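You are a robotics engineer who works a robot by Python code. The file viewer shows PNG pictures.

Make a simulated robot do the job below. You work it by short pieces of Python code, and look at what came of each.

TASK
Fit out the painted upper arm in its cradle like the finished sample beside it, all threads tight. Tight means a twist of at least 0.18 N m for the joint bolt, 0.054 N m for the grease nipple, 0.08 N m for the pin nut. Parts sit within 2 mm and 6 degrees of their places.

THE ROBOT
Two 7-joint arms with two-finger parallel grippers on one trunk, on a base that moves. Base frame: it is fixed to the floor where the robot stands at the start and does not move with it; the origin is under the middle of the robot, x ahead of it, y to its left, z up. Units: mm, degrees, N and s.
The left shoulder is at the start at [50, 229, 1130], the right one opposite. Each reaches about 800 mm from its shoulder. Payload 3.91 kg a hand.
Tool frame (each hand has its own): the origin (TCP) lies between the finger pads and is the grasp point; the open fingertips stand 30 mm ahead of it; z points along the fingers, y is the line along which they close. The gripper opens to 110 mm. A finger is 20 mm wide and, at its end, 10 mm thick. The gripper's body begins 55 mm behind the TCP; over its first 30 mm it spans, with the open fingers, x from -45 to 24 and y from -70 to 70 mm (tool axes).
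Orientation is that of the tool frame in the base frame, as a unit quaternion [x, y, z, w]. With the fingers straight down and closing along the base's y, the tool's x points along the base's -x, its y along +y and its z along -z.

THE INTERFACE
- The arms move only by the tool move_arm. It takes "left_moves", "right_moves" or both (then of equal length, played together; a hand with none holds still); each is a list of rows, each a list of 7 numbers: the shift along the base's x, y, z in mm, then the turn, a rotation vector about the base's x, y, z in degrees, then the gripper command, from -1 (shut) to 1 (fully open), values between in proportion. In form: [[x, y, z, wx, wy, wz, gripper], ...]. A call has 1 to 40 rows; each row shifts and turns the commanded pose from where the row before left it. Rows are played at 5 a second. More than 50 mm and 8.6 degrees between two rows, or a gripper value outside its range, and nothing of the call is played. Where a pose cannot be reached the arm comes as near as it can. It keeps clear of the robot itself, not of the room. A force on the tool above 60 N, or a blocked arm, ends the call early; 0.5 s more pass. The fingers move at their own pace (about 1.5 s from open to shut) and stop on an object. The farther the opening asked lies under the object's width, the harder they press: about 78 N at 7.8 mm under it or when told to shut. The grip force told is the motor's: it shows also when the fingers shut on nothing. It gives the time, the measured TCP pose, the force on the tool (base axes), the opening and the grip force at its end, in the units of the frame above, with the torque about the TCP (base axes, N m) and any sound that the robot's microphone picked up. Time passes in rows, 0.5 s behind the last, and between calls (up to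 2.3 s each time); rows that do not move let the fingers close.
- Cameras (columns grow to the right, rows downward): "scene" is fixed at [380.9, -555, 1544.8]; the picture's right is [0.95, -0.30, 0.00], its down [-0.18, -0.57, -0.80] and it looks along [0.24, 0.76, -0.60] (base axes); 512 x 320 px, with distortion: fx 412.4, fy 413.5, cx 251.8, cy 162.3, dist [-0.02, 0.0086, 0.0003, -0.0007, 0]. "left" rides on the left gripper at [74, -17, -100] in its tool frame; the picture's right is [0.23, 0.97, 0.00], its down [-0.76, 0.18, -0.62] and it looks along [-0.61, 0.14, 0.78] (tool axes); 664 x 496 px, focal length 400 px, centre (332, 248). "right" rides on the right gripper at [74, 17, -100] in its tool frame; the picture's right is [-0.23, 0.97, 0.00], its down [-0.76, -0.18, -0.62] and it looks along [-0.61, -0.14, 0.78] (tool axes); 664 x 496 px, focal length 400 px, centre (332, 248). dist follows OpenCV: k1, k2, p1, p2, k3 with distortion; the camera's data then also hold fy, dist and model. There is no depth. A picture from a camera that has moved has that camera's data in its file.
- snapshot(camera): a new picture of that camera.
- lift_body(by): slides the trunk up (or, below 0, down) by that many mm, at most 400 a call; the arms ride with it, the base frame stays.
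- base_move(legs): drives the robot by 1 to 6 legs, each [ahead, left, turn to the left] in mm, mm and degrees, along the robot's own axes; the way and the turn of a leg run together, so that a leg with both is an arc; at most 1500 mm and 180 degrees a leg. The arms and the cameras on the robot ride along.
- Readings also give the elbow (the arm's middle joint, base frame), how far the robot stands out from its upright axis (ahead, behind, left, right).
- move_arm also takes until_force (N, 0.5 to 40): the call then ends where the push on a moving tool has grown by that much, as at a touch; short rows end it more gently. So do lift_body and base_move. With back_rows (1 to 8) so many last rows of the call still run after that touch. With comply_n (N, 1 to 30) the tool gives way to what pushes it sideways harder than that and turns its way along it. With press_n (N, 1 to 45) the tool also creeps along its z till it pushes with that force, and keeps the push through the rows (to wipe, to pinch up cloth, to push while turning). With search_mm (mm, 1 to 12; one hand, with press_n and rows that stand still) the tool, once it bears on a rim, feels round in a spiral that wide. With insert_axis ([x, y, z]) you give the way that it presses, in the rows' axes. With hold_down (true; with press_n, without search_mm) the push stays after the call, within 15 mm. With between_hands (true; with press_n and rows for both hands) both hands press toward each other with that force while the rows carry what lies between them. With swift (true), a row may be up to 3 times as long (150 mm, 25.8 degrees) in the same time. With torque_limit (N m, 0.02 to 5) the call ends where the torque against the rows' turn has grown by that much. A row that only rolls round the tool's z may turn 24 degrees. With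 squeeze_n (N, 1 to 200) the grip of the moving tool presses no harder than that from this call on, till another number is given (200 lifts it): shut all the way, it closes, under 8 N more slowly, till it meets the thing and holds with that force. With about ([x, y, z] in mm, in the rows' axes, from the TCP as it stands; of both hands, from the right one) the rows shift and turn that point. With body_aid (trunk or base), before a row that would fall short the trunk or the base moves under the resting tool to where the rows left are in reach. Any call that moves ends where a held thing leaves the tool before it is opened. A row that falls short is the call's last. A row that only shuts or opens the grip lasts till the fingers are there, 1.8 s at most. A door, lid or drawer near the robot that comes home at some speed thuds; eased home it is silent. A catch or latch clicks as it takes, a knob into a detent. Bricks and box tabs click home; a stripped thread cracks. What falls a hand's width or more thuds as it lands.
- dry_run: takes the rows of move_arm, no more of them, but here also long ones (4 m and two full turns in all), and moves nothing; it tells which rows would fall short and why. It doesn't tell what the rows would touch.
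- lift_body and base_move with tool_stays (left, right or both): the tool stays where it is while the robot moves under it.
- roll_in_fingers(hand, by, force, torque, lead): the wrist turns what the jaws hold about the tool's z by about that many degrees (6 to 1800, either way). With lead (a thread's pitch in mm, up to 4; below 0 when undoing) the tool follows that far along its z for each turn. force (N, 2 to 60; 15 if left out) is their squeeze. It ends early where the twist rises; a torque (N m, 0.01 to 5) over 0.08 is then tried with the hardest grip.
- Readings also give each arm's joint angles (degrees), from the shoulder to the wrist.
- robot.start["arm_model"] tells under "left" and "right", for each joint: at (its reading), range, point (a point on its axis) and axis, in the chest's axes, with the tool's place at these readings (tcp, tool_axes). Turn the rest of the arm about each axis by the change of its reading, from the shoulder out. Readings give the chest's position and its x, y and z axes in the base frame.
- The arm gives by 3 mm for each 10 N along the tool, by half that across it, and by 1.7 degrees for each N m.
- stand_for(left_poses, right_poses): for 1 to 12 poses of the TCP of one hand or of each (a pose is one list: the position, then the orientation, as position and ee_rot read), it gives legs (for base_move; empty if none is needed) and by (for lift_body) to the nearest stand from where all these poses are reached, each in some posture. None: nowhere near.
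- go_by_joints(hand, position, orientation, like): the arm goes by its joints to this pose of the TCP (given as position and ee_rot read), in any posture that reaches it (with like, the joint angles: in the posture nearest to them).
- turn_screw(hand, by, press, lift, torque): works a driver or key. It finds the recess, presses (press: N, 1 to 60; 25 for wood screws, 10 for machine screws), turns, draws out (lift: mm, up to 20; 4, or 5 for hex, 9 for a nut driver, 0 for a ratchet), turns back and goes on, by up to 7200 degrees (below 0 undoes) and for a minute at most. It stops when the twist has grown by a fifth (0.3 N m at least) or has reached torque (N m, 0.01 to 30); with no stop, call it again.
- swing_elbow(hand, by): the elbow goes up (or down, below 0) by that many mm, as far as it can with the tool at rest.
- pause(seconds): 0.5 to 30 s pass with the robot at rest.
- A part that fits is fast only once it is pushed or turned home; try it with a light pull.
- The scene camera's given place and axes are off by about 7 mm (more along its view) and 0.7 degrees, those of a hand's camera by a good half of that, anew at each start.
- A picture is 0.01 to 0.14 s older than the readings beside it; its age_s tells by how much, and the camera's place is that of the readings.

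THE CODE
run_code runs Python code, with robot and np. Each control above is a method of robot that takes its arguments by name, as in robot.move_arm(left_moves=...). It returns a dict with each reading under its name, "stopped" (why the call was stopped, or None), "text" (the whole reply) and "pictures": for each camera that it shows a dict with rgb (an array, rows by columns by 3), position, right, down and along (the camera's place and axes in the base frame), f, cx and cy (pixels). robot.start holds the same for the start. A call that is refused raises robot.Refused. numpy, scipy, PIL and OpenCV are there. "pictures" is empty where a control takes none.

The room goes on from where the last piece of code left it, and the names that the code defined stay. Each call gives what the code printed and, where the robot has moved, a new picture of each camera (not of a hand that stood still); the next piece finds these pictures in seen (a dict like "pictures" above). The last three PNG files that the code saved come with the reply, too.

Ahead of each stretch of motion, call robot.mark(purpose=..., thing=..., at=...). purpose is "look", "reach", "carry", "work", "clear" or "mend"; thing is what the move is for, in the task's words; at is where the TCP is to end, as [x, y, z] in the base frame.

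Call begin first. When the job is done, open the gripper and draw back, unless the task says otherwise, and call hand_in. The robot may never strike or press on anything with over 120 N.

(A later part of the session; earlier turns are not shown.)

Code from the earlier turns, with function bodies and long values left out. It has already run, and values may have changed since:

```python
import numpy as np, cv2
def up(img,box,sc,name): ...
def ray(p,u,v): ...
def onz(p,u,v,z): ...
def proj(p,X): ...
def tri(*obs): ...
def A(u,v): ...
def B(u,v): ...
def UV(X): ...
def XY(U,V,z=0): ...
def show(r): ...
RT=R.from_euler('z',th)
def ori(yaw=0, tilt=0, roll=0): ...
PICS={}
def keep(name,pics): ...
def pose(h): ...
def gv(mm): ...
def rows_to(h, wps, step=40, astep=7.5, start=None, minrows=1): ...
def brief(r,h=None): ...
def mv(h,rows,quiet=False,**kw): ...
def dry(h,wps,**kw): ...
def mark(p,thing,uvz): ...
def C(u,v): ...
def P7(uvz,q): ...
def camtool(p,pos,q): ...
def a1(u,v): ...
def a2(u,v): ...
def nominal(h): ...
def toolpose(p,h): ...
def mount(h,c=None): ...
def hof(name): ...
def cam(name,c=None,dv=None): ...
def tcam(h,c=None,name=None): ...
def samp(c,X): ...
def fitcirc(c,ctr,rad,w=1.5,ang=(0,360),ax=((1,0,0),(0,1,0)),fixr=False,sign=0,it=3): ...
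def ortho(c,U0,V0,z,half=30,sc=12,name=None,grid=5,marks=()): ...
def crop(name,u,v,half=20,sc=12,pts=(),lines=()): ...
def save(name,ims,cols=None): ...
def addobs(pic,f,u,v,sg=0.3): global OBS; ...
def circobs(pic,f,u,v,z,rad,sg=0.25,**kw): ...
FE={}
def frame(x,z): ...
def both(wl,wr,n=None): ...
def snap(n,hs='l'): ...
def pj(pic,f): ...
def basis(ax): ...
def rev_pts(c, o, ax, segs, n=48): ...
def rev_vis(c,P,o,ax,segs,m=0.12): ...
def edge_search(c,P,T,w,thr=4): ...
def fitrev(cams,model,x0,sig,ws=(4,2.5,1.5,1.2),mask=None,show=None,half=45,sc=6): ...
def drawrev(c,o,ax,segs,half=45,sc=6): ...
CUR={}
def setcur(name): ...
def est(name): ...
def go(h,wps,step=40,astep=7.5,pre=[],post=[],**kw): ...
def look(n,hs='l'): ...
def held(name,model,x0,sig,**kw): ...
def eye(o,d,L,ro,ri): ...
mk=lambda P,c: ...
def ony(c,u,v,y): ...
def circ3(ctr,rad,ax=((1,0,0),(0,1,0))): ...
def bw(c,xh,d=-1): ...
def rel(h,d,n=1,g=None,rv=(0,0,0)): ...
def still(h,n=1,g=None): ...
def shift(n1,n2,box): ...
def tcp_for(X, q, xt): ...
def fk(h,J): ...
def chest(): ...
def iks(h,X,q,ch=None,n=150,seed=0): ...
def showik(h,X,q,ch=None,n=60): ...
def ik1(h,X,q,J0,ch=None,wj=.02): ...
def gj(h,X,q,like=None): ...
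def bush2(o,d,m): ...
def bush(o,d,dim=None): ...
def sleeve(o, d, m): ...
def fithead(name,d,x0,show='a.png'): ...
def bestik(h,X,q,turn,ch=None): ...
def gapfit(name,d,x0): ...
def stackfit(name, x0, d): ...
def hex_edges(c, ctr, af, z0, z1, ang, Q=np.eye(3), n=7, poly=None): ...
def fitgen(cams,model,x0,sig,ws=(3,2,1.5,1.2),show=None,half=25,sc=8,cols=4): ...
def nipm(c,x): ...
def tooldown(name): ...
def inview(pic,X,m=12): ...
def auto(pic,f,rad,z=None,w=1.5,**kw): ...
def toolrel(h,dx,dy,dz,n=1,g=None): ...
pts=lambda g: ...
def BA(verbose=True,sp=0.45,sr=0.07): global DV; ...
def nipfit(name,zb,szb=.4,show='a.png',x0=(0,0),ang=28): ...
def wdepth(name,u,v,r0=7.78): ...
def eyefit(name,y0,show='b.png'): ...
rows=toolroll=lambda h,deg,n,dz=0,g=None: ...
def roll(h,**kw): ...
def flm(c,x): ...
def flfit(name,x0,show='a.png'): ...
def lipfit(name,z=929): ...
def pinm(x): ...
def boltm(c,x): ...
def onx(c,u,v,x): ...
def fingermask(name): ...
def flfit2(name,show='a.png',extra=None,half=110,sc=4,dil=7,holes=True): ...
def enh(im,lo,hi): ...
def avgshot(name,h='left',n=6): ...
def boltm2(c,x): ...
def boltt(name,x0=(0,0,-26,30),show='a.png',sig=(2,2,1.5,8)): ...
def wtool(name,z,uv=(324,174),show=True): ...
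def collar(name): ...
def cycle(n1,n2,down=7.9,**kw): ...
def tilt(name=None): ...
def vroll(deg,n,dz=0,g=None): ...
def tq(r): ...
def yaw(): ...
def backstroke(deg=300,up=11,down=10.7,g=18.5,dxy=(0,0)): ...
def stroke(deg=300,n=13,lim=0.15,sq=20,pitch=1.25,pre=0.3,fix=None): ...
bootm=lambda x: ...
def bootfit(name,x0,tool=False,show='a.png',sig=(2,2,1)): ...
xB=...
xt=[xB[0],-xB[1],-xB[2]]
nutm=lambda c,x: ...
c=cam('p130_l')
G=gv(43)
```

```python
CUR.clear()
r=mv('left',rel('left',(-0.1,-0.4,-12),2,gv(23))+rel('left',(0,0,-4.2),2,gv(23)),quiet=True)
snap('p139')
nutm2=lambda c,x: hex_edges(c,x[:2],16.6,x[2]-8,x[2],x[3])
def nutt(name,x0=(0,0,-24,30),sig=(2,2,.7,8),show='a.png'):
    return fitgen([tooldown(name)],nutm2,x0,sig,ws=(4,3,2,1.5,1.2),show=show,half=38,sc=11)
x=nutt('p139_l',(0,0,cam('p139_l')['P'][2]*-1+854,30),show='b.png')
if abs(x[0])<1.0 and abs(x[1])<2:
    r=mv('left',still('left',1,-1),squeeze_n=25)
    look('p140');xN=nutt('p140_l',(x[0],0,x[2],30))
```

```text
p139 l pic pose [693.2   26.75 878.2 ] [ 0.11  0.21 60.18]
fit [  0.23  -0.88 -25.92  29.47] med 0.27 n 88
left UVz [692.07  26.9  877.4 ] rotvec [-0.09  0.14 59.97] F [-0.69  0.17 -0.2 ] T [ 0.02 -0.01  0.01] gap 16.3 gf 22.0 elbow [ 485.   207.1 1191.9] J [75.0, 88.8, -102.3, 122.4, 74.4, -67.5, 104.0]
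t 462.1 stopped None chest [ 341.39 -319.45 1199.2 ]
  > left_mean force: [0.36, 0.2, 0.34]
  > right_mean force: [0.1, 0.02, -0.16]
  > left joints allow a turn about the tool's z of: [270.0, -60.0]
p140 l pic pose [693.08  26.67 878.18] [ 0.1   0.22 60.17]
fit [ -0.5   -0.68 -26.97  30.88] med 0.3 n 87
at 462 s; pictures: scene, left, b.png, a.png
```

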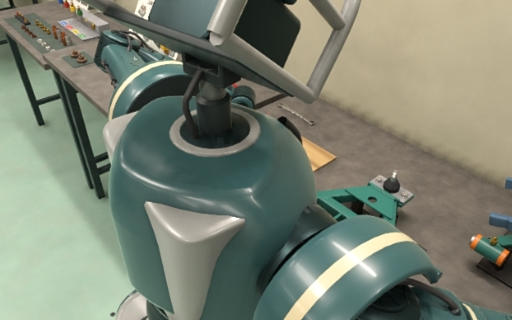

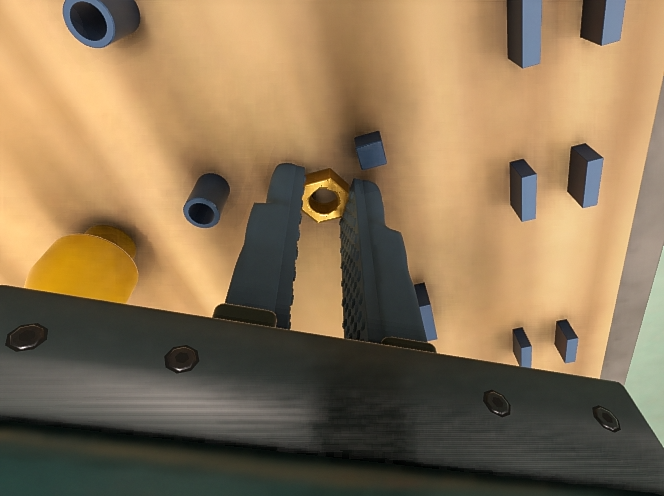

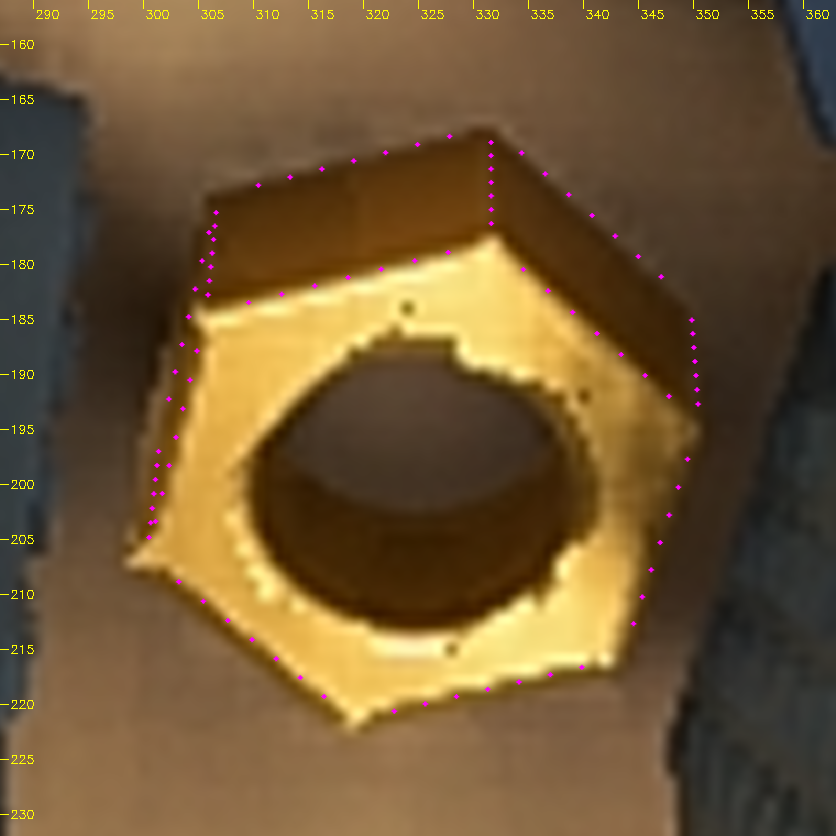

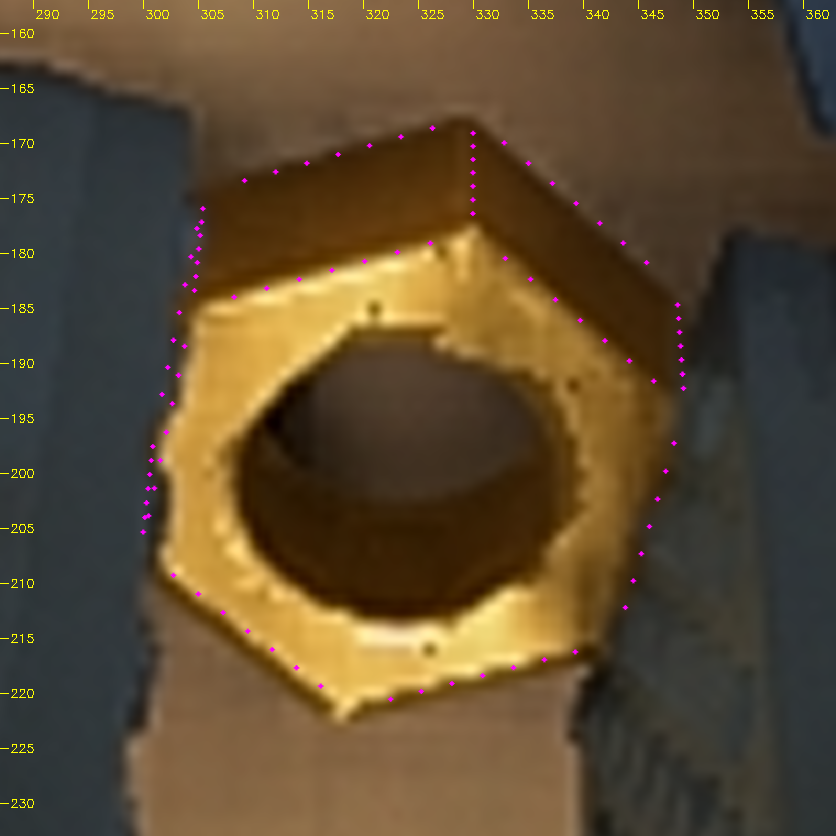

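```python
nutm2=lambda c,x: hex_edges(c,x[:2],16.95,x[2]-8,x[2],x[3])
xN=nutt('p140_l',(1,0,-24,30),sig=(2,2,.15,8),show=None)
t=tooldown('p140_l');print(fitcirc(t,[xN[0],xN[1],xN[2]],5.5,w=.8,ang=(100,260)))
xt=[xN[0],0,-xN[2]+8]
T=tcp_for([868.0,-305.3,955],ori(70),xt);print(T)
mark('carry','pin nut',T)
r=go('left',[((692.6,26.8,905),ori(60),-1,14),((715,-15,985),ori(61),-1,35),((850,-270,1028),ori(69),-1,40),((T[0],T[1],1026),ori(70),-1,20),((T[0],T[1],1012),ori(70),-1,7)])
look('p141','lr')
c=cam('p141_l');print(c['P'],c['P']+c['Q']@xt)
cr=cam('p141_r');uv=proj(cr,[868,-306,975])[0]
save('a.png',[crop('p141_l',323,170,(60,60),7),crop('p141_r',uv[0],uv[1],(35,35),12)],2)
```

```text
fit [  1.24  -1.04 -24.03  35.01] med 0.31 n 81
(array([  1.1 ,  -0.05, -24.03]), np.float64(5.53181695033078), 0.054170817373974334)
[ 868.42 -304.13  987.03]
left UVz [ 869.71 -303.82 1012.8 ] rotvec [-0.02 -0.12 70.11] F [-0.65  0.8  -0.4 ] T [-0.01  0.01 -0.02] gap 16.3 gf 21.7 elbow [ 724.05  -38.65 1205.4 ] J [92.2, 21.9, -92.4, 80.0, 92.2, -88.8, 135.3]
t 465.9 stopped None chest [ 341.76 -319.6  1197.6 ]
  > left joints allow a turn about the tool's z of: [300.0, -30.0]
p141 l pic pose [ 868.7  -303.77 1012.11] [-0.03  0.08 70.13]
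p141 r pic pose [ 841.2  -550.97 1060.05] [ 50.81  62.49 -66.62]
[ 869.21 -303.8  1012.45] [ 868.8  -304.97  980.42]
at 466 s; pictures: scene, left, a.png
```

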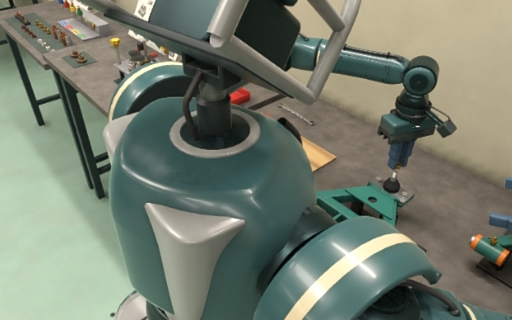

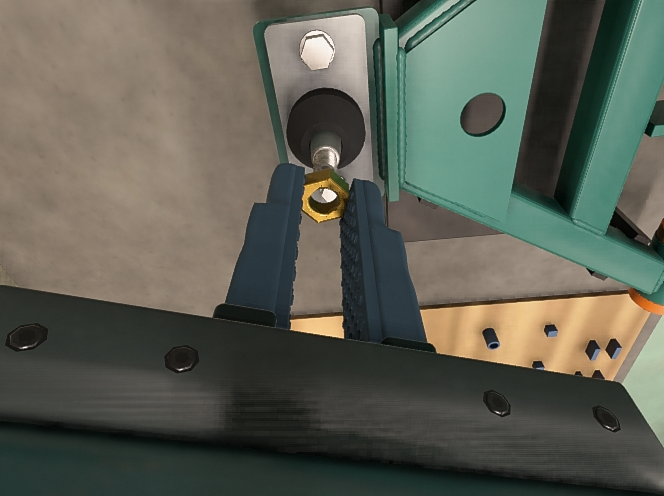

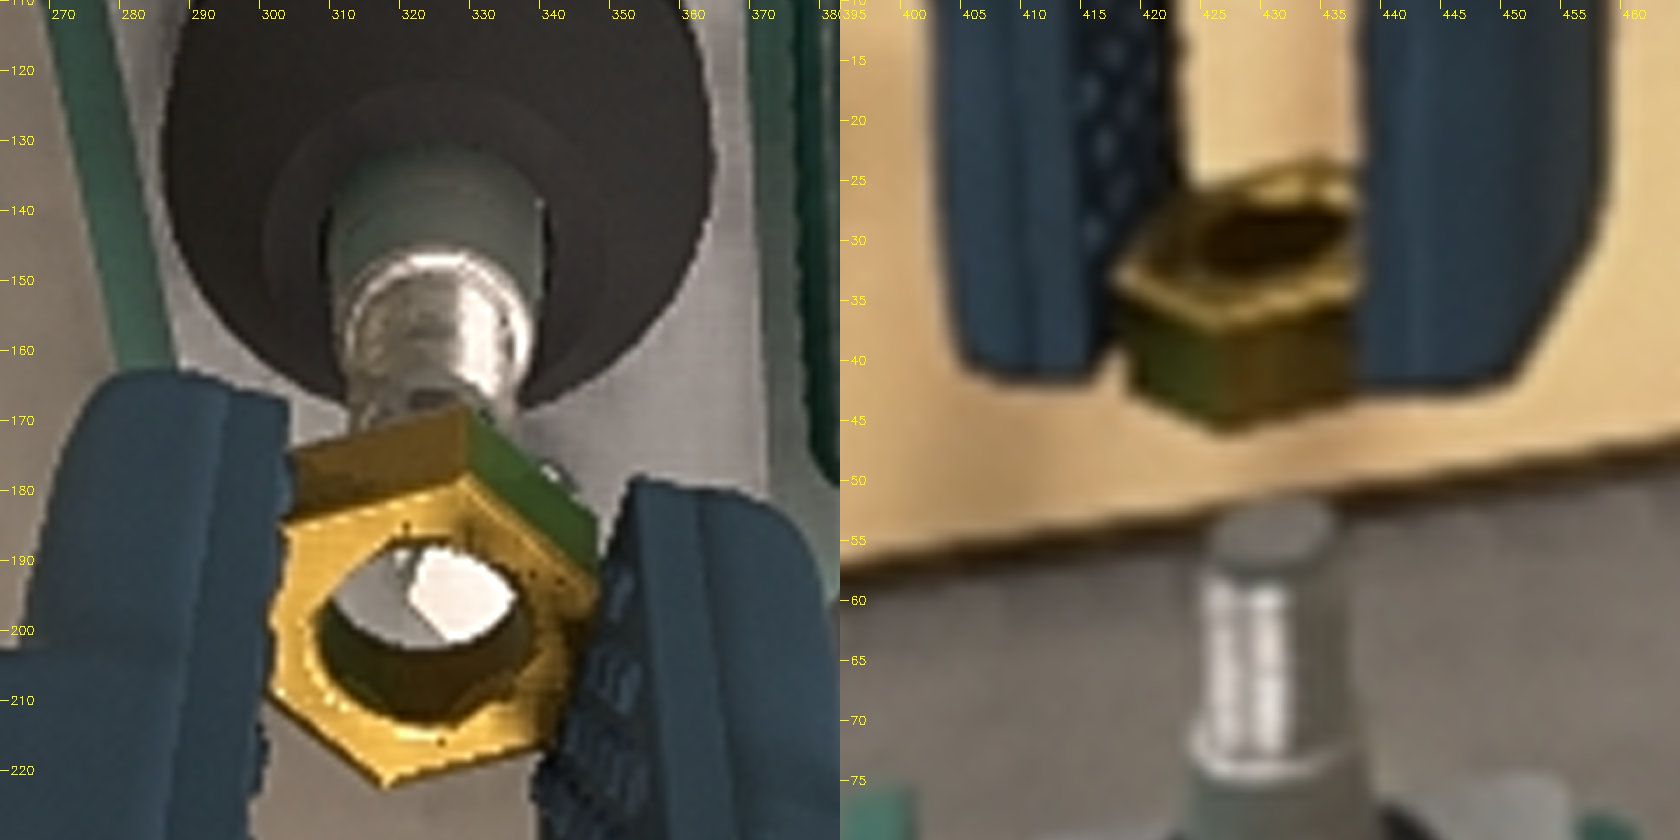

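```python
def pinfit(name,ex=((324,197,36),),show='a.png'):
    c=cam(name);M=fingermask(name)
    for e in ex: cv2.circle(M,(int(e[0]),int(e[1])),int(e[2]),1,-1)
    M=cv2.dilate(M,np.ones((7,7),np.uint8))
    def mask(P,c):
        uv=np.clip(np.round(proj(c,P)).astype(int),0,[663,495]);return M[uv[:,1],uv[:,0]]==0
    m=lambda x:([x[0],x[1],x[2]],[0,0,1],[(0,10.43,19.05,19.05,0),(10.43,23.84,19.05,11.14,0),(23.84,36.5,6.95,6.05,0),(36.5,52,4.8,4.8,0)])
    return fitrev([c],m,[868,-305.3,917.7],[2,2,1],mask=mask,show=show,half=70,sc=6)
x=pinfit('p141_l')
x2=flfit2('p141_l',show=None,extra=[(324,197,36),(325,130,45)],holes=False)
xt=[1.1,0.05,32];c=cam('p141_l');print(c['P']+c['Q']@xt)
```

```text
fit [ 868.76 -304.47  917.17] med 0.16 n 244
fit [ 868.77 -304.8   917.1     0.29   -0.51   -0.58   10.5 ] med 0.07 n 73
[ 868.8  -304.82  980.45]
at 466 s; pictures: a.png
```

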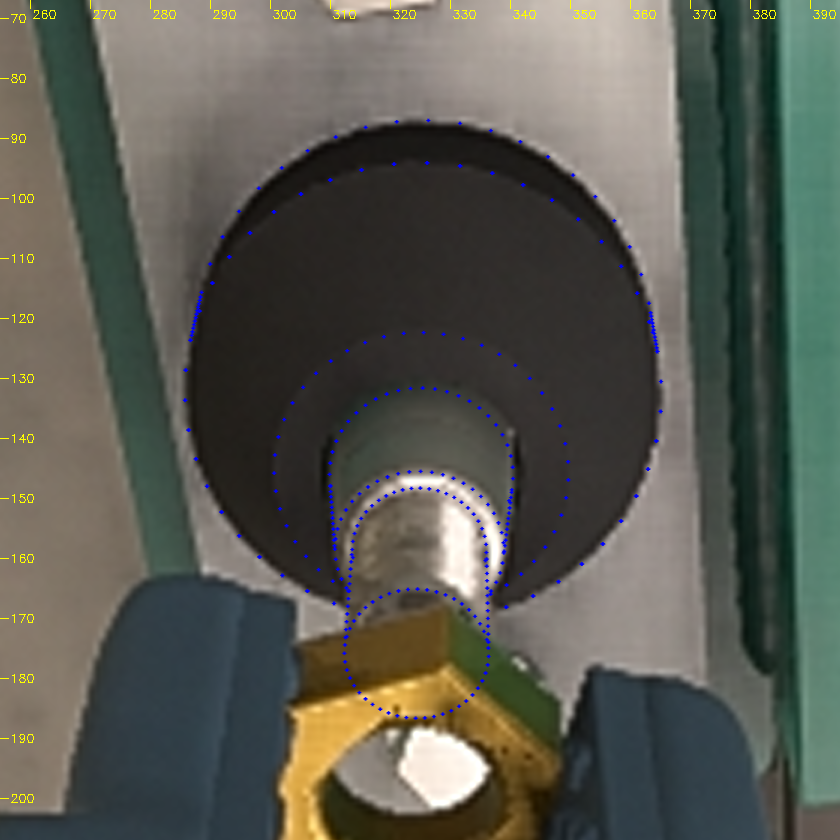

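```python
CUR.clear()
r=mv('left',rel('left',(0,0.15,-8),2)+rel('left',(0,0,-19),17),until_force=2.5)
look('p142','lr')
c=cam('p142_l');print(c['P']+c['Q']@xt)
x=pinfit('p142_l',ex=((324,197,36),(324,225,25)),show='b.png')
save('a.png',[crop('p142_l',323,195,(45,45),9),crop('p142_r',431,62,(35,35),12)],2)
```

```text
left UVz [ 868.6  -303.91  995.4 ] rotvec [-0.12  0.02 70.11] F [-0.23 -1.09  0.5 ] T [-0.01  0.01  0.  ] gap 16.3 gf 22.1 elbow [ 725.57  -37.   1198.3 ] J [90.3, 21.9, -92.9, 80.0, 90.8, -87.3, 135.4]
t 469.0 stopped stopped in row 13 (left hand): the force on the tool changed by as much as was asked; the commanded pose now lies on the row's line, as far along as the tool got chest [ 341.69 -319.78 1197.6 ]
  > left joints allow a turn about the tool's z of: [300.0, -30.0]
  > stopped in row 13 (left hand): the force on the tool changed by as much as was asked; the commanded pose now lies on the row's line, as far along as the tool got
p142 l pic pose [ 868.04 -304.04  994.74] [-0.06  0.12 70.15]
p142 r pic pose [ 841.1  -550.92 1059.96] [ 50.81  62.5  -66.62]
[ 867.9  -305.06  963.07]
fit [ 868.22 -304.2   917.52] med 0.08 n 135
at 469 s; pictures: scene, left, b.png, a.png
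```

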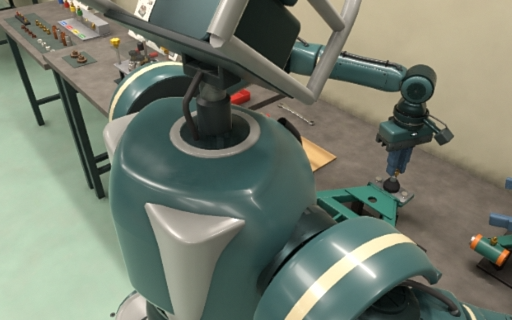

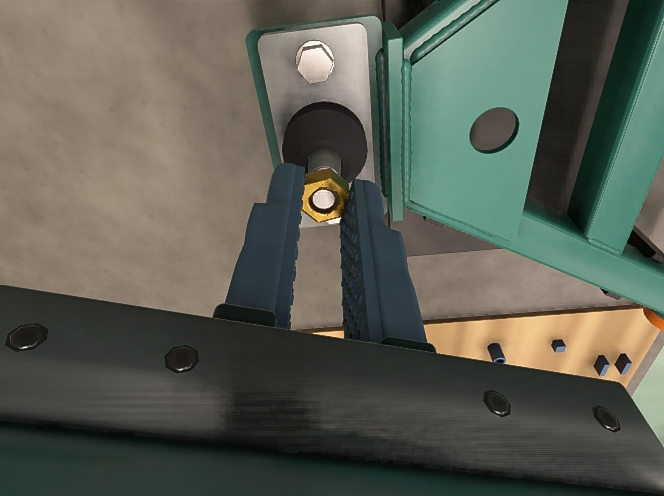

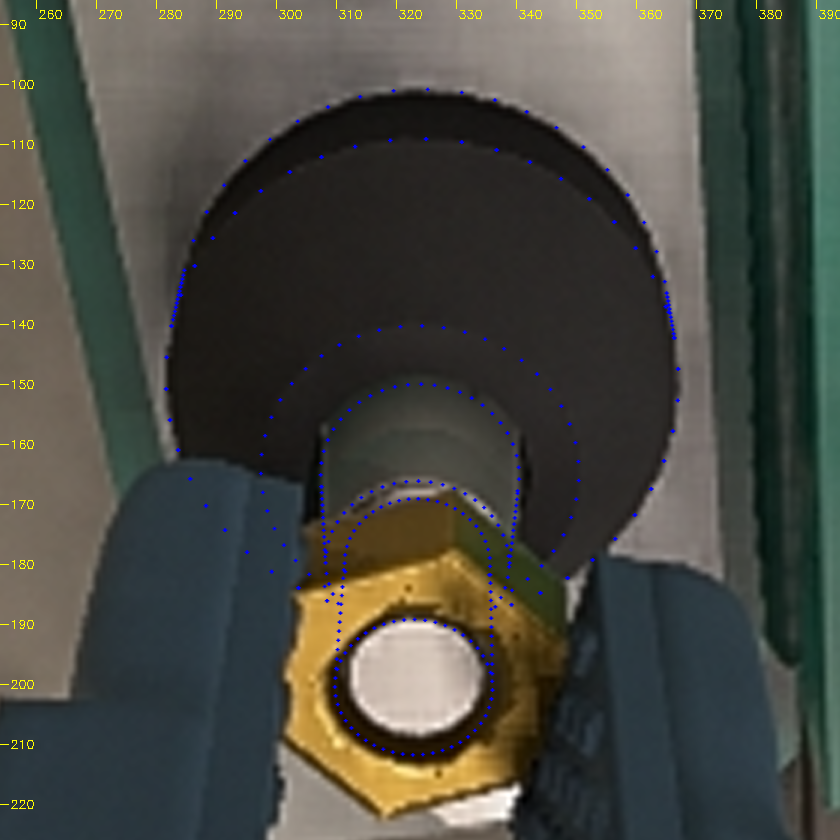

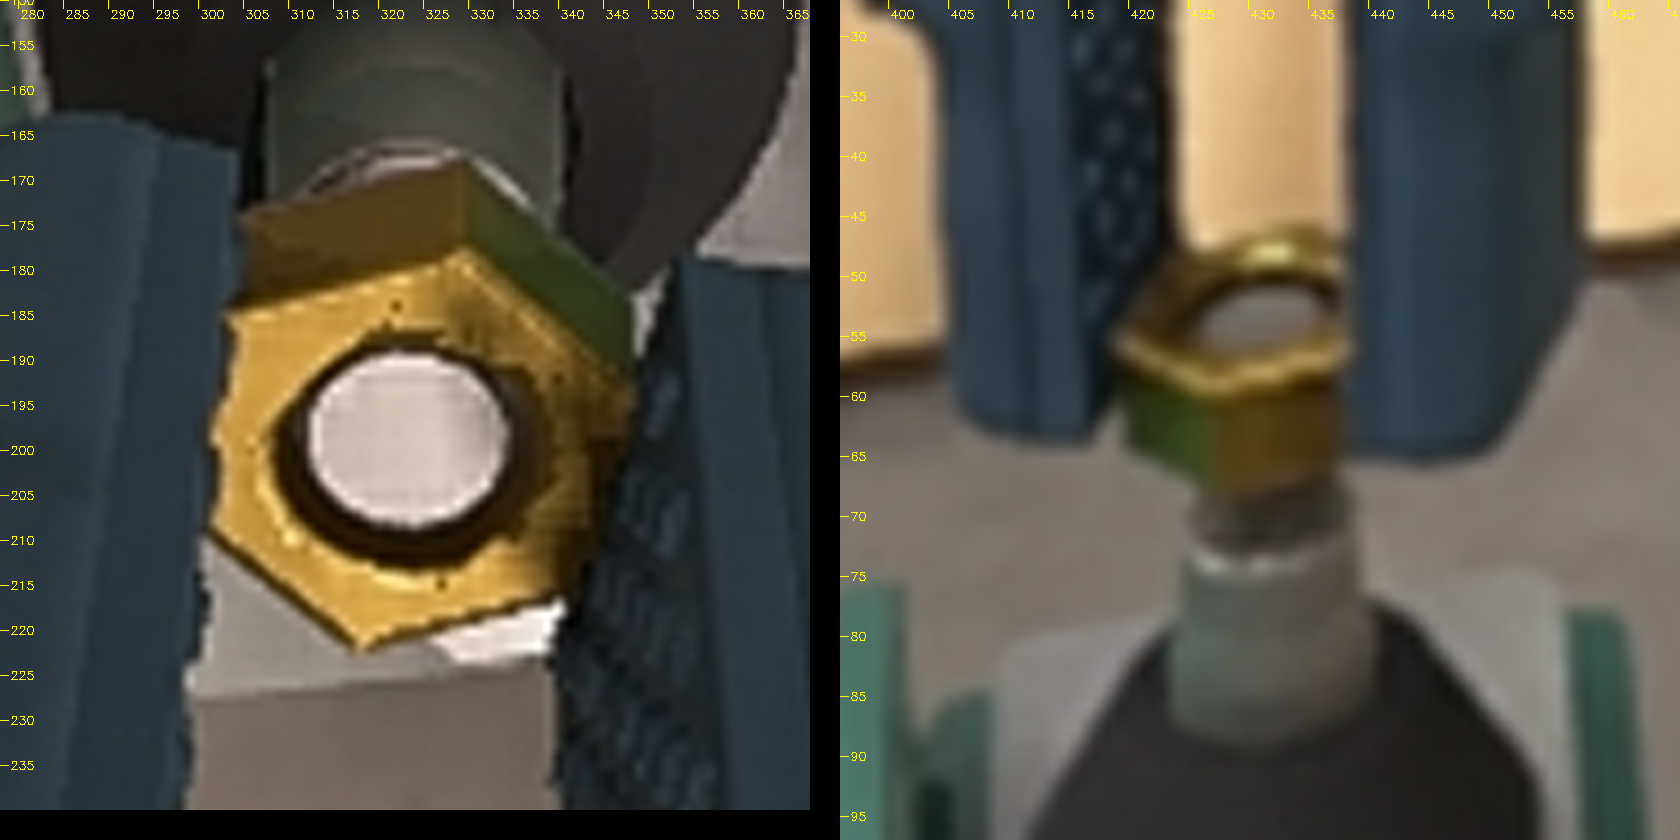

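```python
mark('work','pin nut',(868.2,-304.6,986.5))
CUR.clear()
ab=pose('left')[1].apply([0.9,0.0,0])
r=mv('left',toolrel('left',0,0,0.8,1)+vroll(300,13,1.25),torque_limit=0.1,about=[float(a) for a in ab])
look('p143','lr')
def nback(deg=300,g=24,d=(0,0,0)):
    CUR.clear();G=gv(g)
    return mv('left',still('left',2,G)+rel('left',d,13,G,rv=(0,0,deg)))
if not r['stopped']:
    dd=(RT.inv()*pose('left')[1]).apply([0.9,0,0])
    r=nback(d=(dd[0],dd[1],1.0))
    look('p144','lr');print(tilt('p144_l'))
    x=nutt('p144_l',(0,0,-24,30),show='b.png')
save('a.png',[crop(n,431,62,(25,25),12) for n in ('p142_r','p143_r','p144_r')],3)
```

```text
left UVz [ 866.72 -304.02  993.6 ] rotvec [  0.03   0.14 129.29] F [ 3.78 -2.39  2.7 ] T [0.02 0.   0.03] gap 16.3 gf 21.3 elbow [ 723.21  -39.39 1191.4 ] J [89.4, 22.0, -91.8, 80.3, 89.8, -87.9, -165.1]
t 472.3 stopped None chest [ 341.87 -319.86 1197.7 ]
  > left joints allow a turn about the tool's z of: [0.0, -330.0]
p143 l pic pose [ 867.05 -304.31  993.85] [ -0.06  -0.08 129.43]
p143 r pic pose [ 841.22 -551.08 1059.97] [ 50.81  62.52 -66.61]
left UVz [ 869.17 -304.36  993.8 ] rotvec [ 0.36 -0.07 69.94] F [ 0.15  0.37 -0.2 ] T [-0.02 -0.03  0.01] gap 24.3 gf 0.1 elbow [ 725.72  -42.77 1191.9 ] J [89.2, 21.5, -90.8, 79.5, 89.4, -89.2, 135.2]
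t 476.4 stopped None chest [ 342.02 -319.49 1194.4 ]
  > left joints allow a turn about the tool's z of: [300.0, -30.0]
p144 l pic pose [ 869.   -305.31  996.13] [ 0.35 -0.24 70.14]
p144 r pic pose [ 841.12 -550.93 1060.14] [ 50.81  62.49 -66.6 ]
[-0.36 -0.07 -0.  ]
fit [  1.    -0.95 -25.    29.67] med 0.17 n 91
at 476 s; pictures: scene, left, b.png, a.png
```

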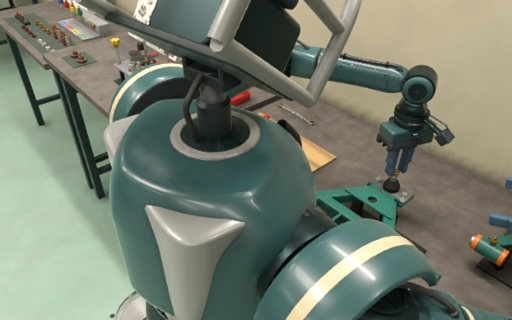

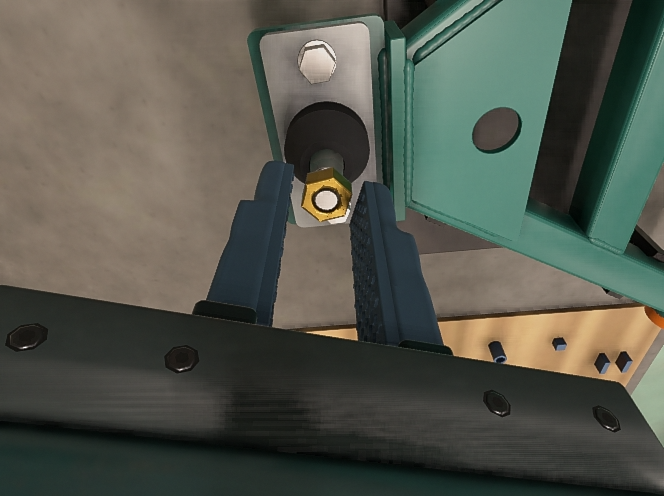

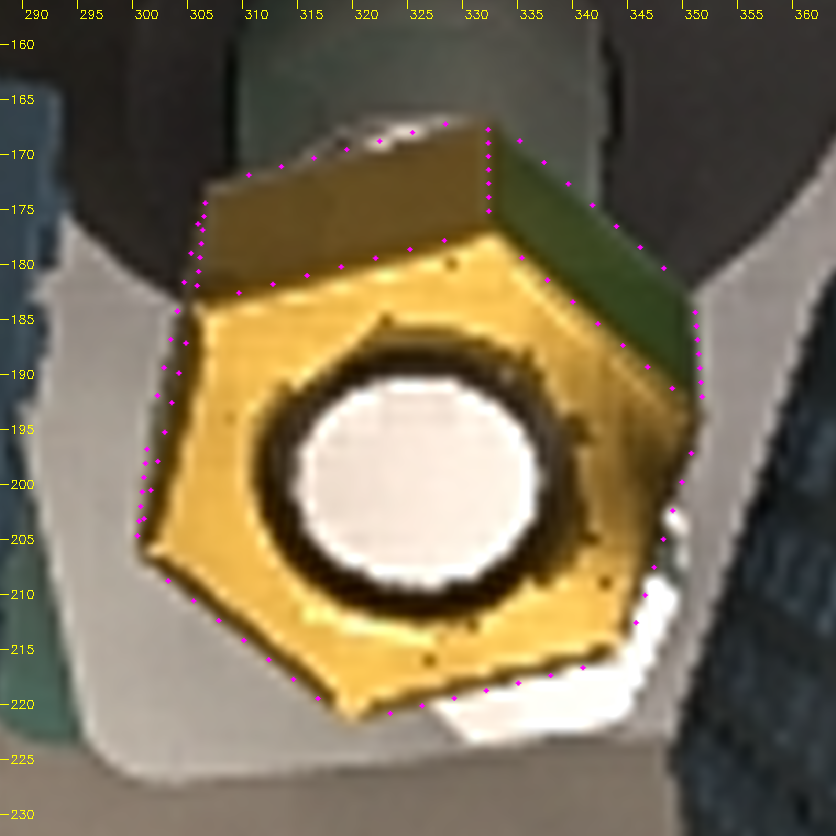

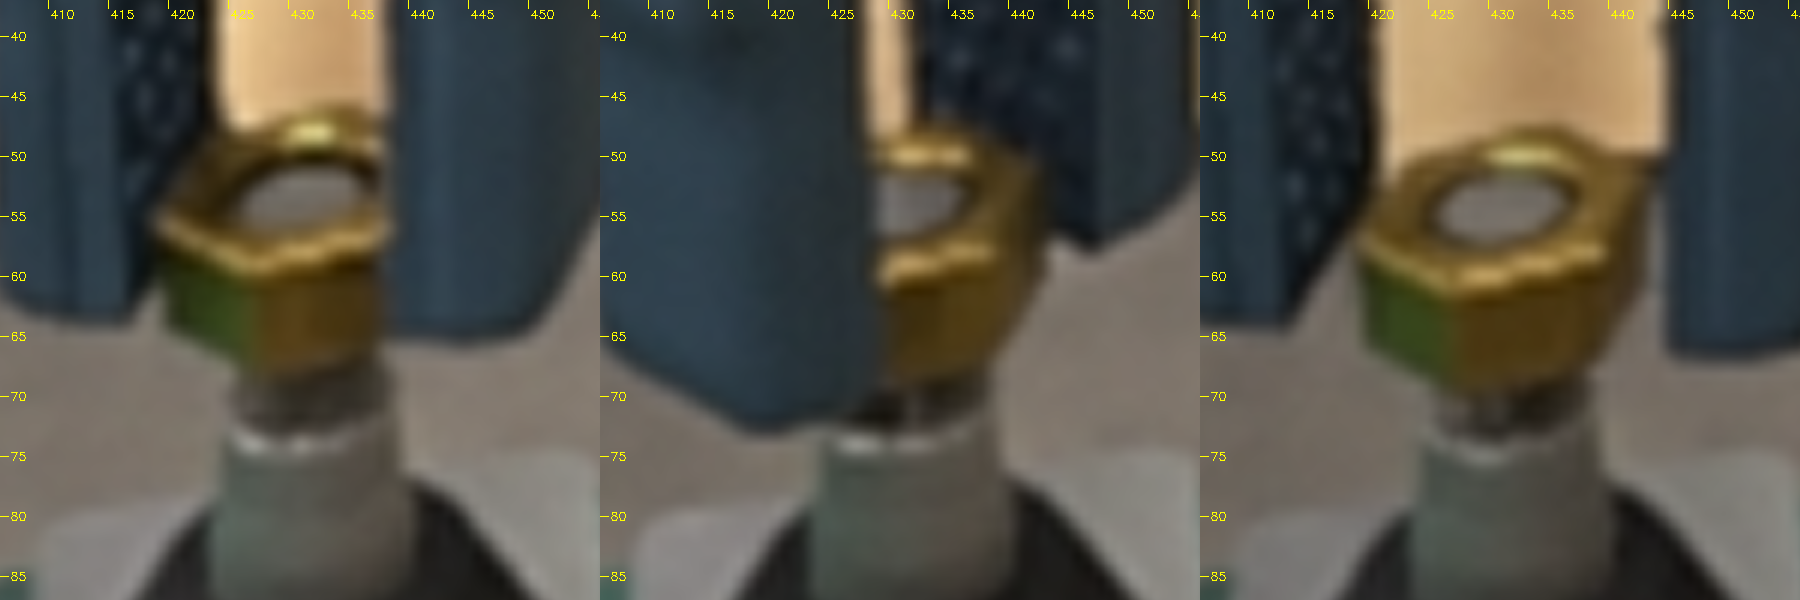

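```python
def ncycle(k,x):
    fx=(np.clip(x[0]*.7,-1,1),np.clip(-x[1]*.6,-1,1),np.clip(-x[2]-24,-1,1)*.7)
    r=stroke(fix=fx if np.linalg.norm(fx)>.6 else None,sq=14,lim=0.08,pitch=1.5,pre=0)
    if r['stopped']: return None
    nback();look('p%d'%k,'lr')
    return nutt('p%d_l'%k,(0,0,-24,30),show=None)
for k in (145,146,147):
    x=ncycle(k,x)
    if x is None or max(abs(x[0]),abs(x[1]))>2: break
save('a.png',[crop('p%d_r'%j,431,62,(25,25),9) for j in range(144,k+1) if 'p%d_r'%j in PICS],4)
```

```text
left UVz [ 867.98 -305.17  991.6 ] rotvec [  0.42  -0.08 129.4 ] F [ 2.48 -1.87 -0.6 ] T [-0.    0.04  0.04] gap 16.6 gf 15.8 elbow [ 725.82  -41.2  1195.2 ] J [89.8, 21.7, -92.2, 79.9, 90.3, -87.9, -165.2]
t 481.7 stopped None chest [ 342.39 -319.64 1194.9 ]
  > left joints allow a turn about the tool's z of: [0.0, -330.0]
left UVz [ 867.8  -304.02  991.5 ] rotvec [ 0.43 -0.33 69.94] F [0.43 0.26 0.  ] T [-0.03 -0.01 -0.02] gap 24.5 gf 0.1 elbow [ 724.26  -40.24 1190.5 ] J [89.6, 21.8, -92.1, 80.0, 89.9, -88.1, 135.5]
t 485.4 stopped None chest [ 341.74 -319.91 1196.  ]
  > left joints allow a turn about the tool's z of: [300.0, -30.0]
p145 l pic pose [ 866.3  -304.56  991.25] [ 0.18 -0.1  70.06]
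p145 r pic pose [ 841.06 -550.89 1060.34] [ 50.83  62.48 -66.6 ]
fit [  0.56   0.71 -24.06  30.04] med 0.17 n 90
left UVz [ 868.23 -304.84  989.2 ] rotvec [  0.28  -0.05 129.62] F [-0.09 -0.5   0.2 ] T [-0.01 -0.04  0.06] gap 16.8 gf 9.6 elbow [ 724.06  -43.94 1188.6 ] J [88.5, 21.8, -90.8, 79.9, 89.0, -88.5, -165.1]
t 489.5 stopped None chest [ 340.76 -319.95 1198.  ]
  > left joints allow a turn about the tool's z of: [0.0, -330.0]
left UVz [ 868.8  -304.21  989.4 ] rotvec [ 0.22 -0.17 70.11] F [-0.39 -0.17  0.5 ] T [-0.01 -0.02  0.  ] gap 23.7 gf 0.1 elbow [ 724.73  -40.43 1190.4 ] J [88.8, 21.7, -91.1, 79.8, 89.1, -88.5, 135.5]
t 493.2 stopped None chest [ 342.1  -319.84 1196.3 ]
  > left joints allow a turn about the tool's z of: [300.0, -30.0]
p146 l pic pose [ 867.97 -304.49  991.45] [ 0.21 -0.07 70.31]
p146 r pic pose [ 841.04 -550.8  1060.15] [ 50.81  62.5  -66.61]
fit [  0.8   -0.06 -24.08  30.39] med 0.1 n 92
left UVz [ 867.73 -304.21  989.3 ] rotvec [  0.39  -0.22 129.62] F [-0.8   0.97  2.5 ] T [0.01 0.03 0.03] gap 16.5 gf 19.7 elbow [ 723.05  -41.91 1195.6 ] J [89.7, 21.6, -92.6, 79.7, 90.2, -87.7, -165.0]
t 497.3 stopped None chest [ 340.98 -320.47 1195.8 ]
  > left joints allow a turn about the tool's z of: [0.0, -330.0]
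left UVz [ 867.84 -303.93  989.6 ] rotvec [ 0.34 -0.19 70.11] F [-0.74 -0.24 -0.3 ] T [-0.   -0.01 -0.01] gap 24.3 gf 0.1 elbow [ 722.38  -41.96 1189.6 ] J [88.8, 21.8, -91.1, 79.9, 89.1, -88.4, 135.4]
t 500.9 stopped None chest [ 341.16 -320.54 1196.2 ]
  > left joints allow a turn about the tool's z of: [300.0, -30.0]
p147 l pic pose [ 868.35 -304.67  989.79] [ 0.22 -0.11 69.99]
p147 r pic pose [ 841.1  -550.92 1059.96] [ 50.81  62.5  -66.62]
fit [  0.6    0.11 -24.4   29.58] med 0.16 n 90
at 501 s; pictures: scene, left, a.png
```

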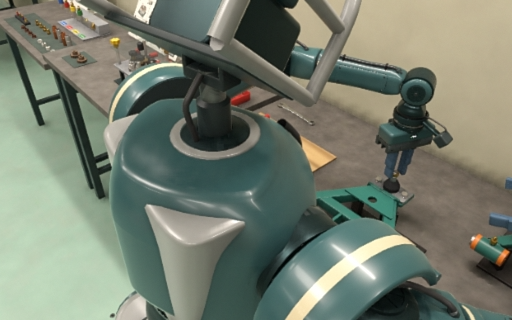

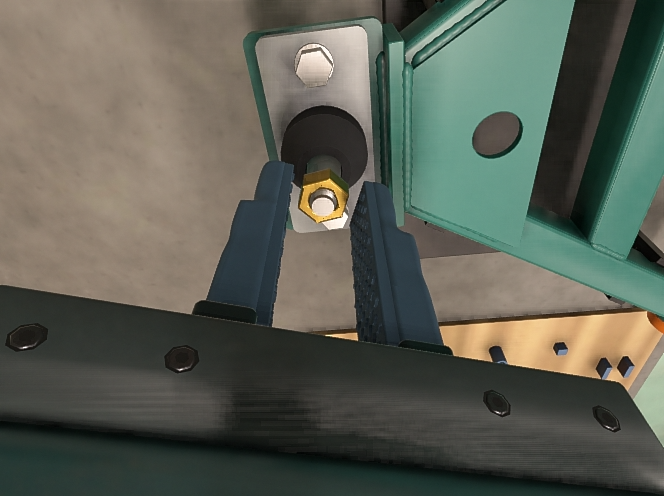

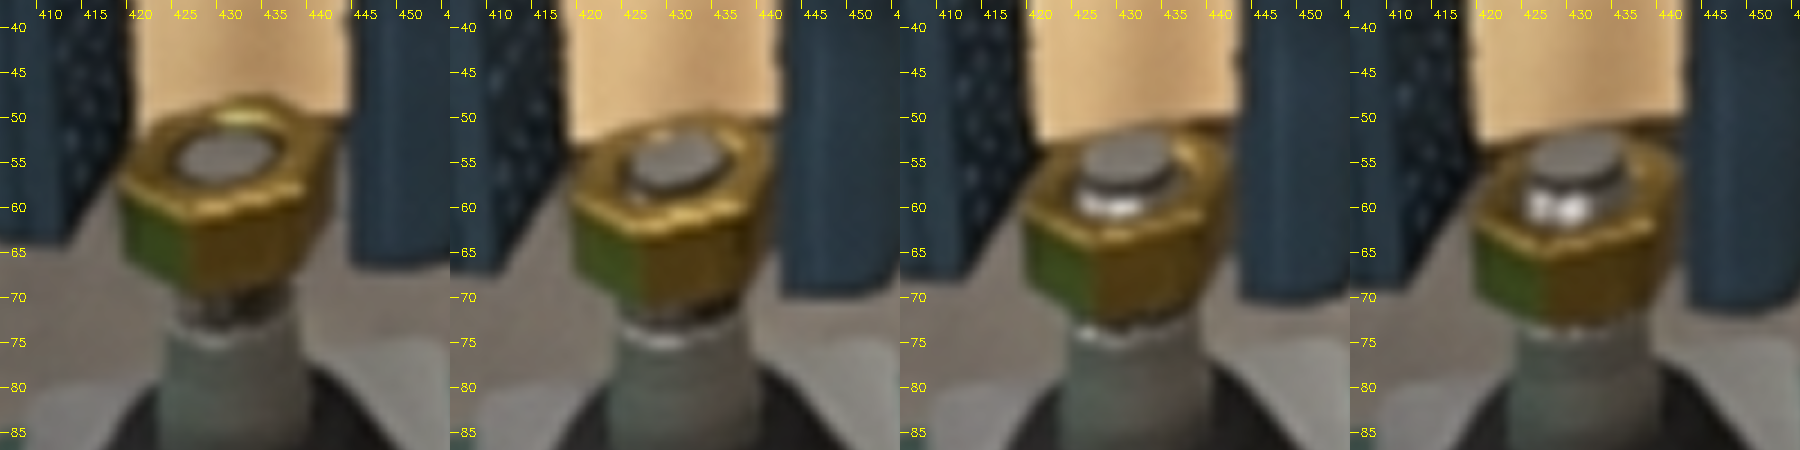

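```python
def nutpin(c,x):
    P,T,v=hex_edges(c,x[:2],16.95,x[2]-x[3]-8,x[2]-x[3],x[4])
    a=np.linspace(0,2*np.pi,24,endpoint=False);D=np.c_[np.cos(a),np.sin(a),0*a]
    v=v&rev_vis(c,P,[x[0],x[1],0],[0,0,1],[(x[2]-x[3]+.2,x[2],5.3,5.3,0)])
    return np.vstack([P,4.1*D+x[:3]]),np.vstack([T,np.cross([0,0,1],D)]),np.r_[v,np.ones(24,bool)]
c=cam('p147_l');print(fitgen([c],nutpin,[868,-305,969.5,3.5,40],[2,2,1,2,8],show='b.png',half=35,sc=10))
for n,uv in (('p2_r',(332.4,201.2)),('s1_r',(398.3,284.8))):
    c=cam(n);X=onz(c,*uv,971)
    best=[]
    for a in (0,15,30,45):
        x=fitgen([c],nutpin,[X[0],X[1],971,6.5,a],[2,2,.3,2,10],ws=(2,1.5,1.2))
x=fitgen([cam('p2_r')],nutpin,[*onz(cam('p2_r'),332.4,201.2,971),6.5,15],[2,2,.3,2,10],ws=(2,1.5,1.2),show='a.png',half=22,sc=18)
```

```text
fit [ 868.   -304.65  968.81    3.68   39.52] med 0.19 n 115
[ 868.   -304.65  968.81    3.68   39.52]
fit [1084.79 -663.87  971.04    9.99    5.83] med 0.2 n 101
fit [1084.48 -664.38  971.03   10.     18.99] med 0.26 n 89
fit [1084.55 -665.36  970.98   10.7    28.69] med 0.34 n 98
fit [1084.6  -665.24  971.01    8.5    31.38] med 0.26 n 91
fit [1083.34 -662.97  971.      5.79    3.63] med 0.25 n 84
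fit [1083.55 -664.34  971.      7.77   28.61] med 0.17 n 82
fit [1083.52 -664.38  970.99    7.8    30.32] med 0.18 n 70
fit [1083.5  -664.56  971.     10.15   30.99] med 0.16 n 88
fit [1084.48 -664.38  971.03   10.     18.99] med 0.26 n 89
at 501 s; pictures: b.png, a.png
```

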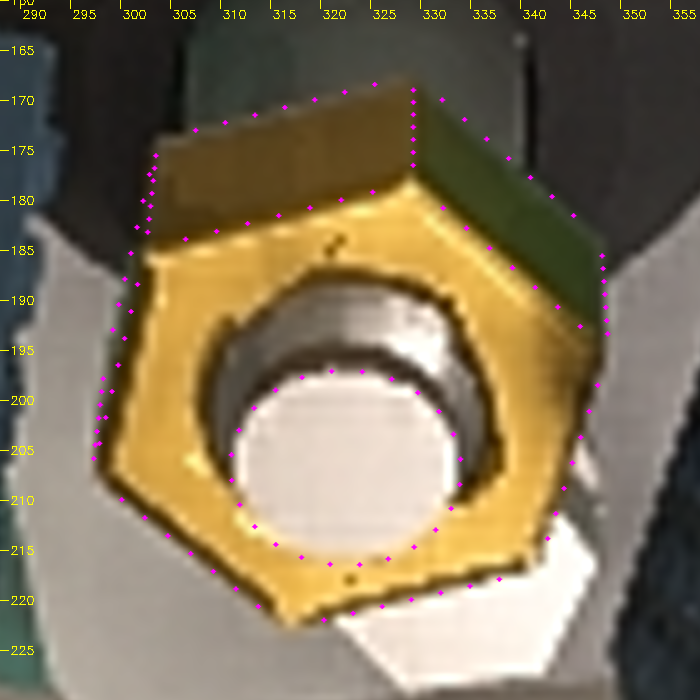

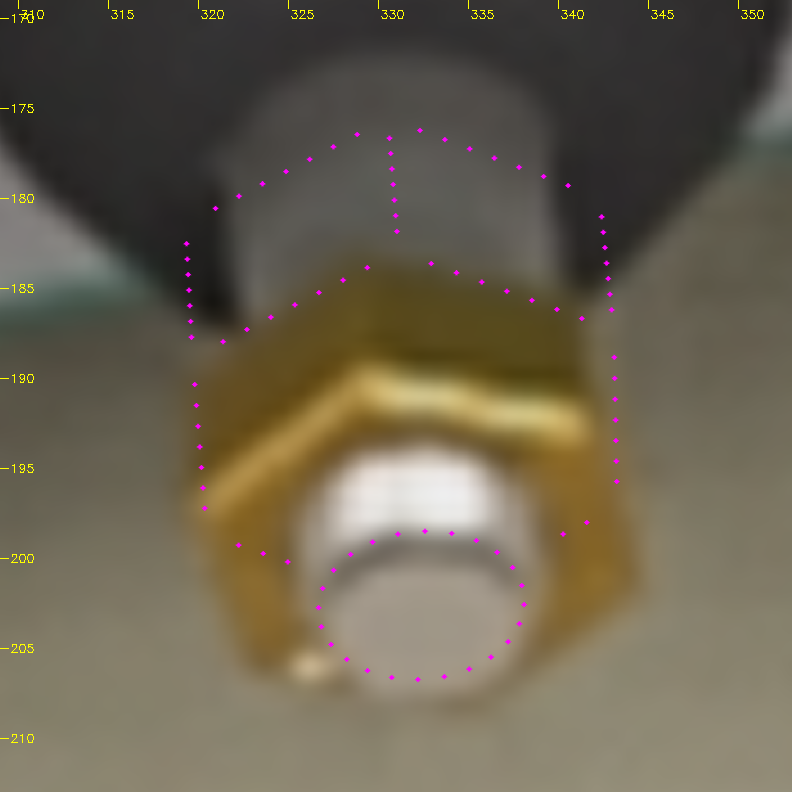

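```python
x=ncycle(148,[0.4,0.1,-24.2])
print(fitgen([cam('p148_l')],nutpin,[868,-305,969,4.9,40],[2,2,1,1,8],show='b.png',half=35,sc=10))
print(robot.dry_run(left_moves=vroll(322,16,1.3,-1))['text'])
```

```text
left UVz [ 868.28 -304.43  989.  ] rotvec [   0.1    -0.36 -163.57] F [ 0.95 -0.06  0.7 ] T [ 0.04 -0.01 -0.11] gap 16.6 gf 10.5 elbow [ 723.32  -39.11 1186.5 ] J [88.1, 22.1, -90.7, 80.3, 88.6, -88.1, -98.2]
t 504.7 stopped stopped in row 12 (left hand): the torque grew by the amount asked; the commanded pose is now the measured one chest [ 342.19 -319.88 1197.2 ]
  > left joints allow a turn about the tool's z of: [70.0, -270.0]
  > stopped in row 12 (left hand): the torque grew by the amount asked; the commanded pose is now the measured one
Traceback (most recent call last):
  File "code180", line 2, in <module>
    print(fitgen([cam('p148_l')],nutpin,[868,-305,969,4.9,40],[2,2,1,1,8],show='b.png',half=35,sc=10))
                  ~~~^^^^^^^^^^
  File "code11", line 22, in cam
    p=PICS[name];h=hof(name);P,Q=toolpose(p,h);t,M=mount(h,c)
      ~~~~^^^^^^
KeyError: 'p148_l'
at 505 s; pictures: scene, left
```

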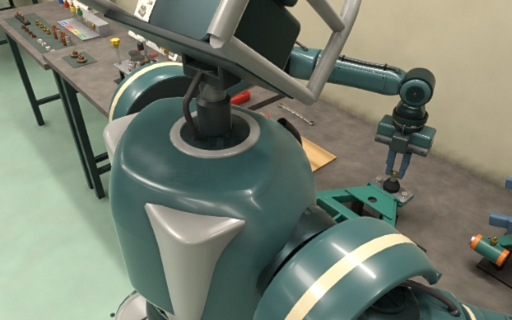

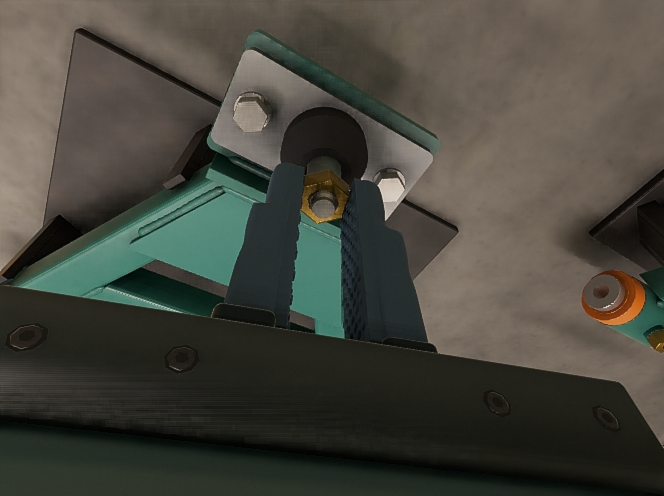

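```python
look('p148','lr')
print(nutt('p148_l',(0,0,-24,30),show=None))
CUR.clear()
for i,d in enumerate((4,3,3,3)):
    r=mv('left',vroll(d,2,0,-1),quiet=True,squeeze_n=40)
    print(i,'yaw',yaw(),'Tz',tq(r),'F',UV(r['left_wrist_force']),'gap',r['left_finger_gap'],r['stopped'],[l for l in r['text'].split('\n') if 'heard' in l or 'sound' in l])
    if tq(r)>0.135: break
look('p149','lr')
print(nutt('p149_l',(0,0,-24,30),show=None))
c=cam('p149_l')
print(fitgen([c],nutpin,[868,-305,969,4.7,(yaw()+90)%60],[2,2,1,1,8],show='b.png',half=35,sc=10))
```

```text
p148 l pic pose [ 867.22 -304.95  989.04] [   0.09   -0.35 -163.68]
p148 r pic pose [ 841.17 -550.96 1059.97] [ 50.81  62.51 -66.62]
fit [ -0.54  -0.7  -25.74  31.94] med 0.28 n 81
[ -0.54  -0.7  -25.74  31.94]
0 yaw -166.97815306639305 Tz 0.16 F [-0.5  -0.44 -0.1 ] gap 16.2 None []
p149 l pic pose [ 867.07 -305.09  989.36] [  -0.01   -0.5  -167.01]
p149 r pic pose [ 841.11 -550.92 1059.95] [ 50.81  62.49 -66.62]
fit [ -0.71  -0.55 -25.91  31.83] med 0.28 n 83
[ -0.71  -0.55 -25.91  31.83]
fit [ 866.42 -305.72  966.63    4.93   43.34] med 0.23 n 107
[ 866.42 -305.72  966.63    4.93   43.34]
at 505 s; pictures: scene, left, b.png
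```

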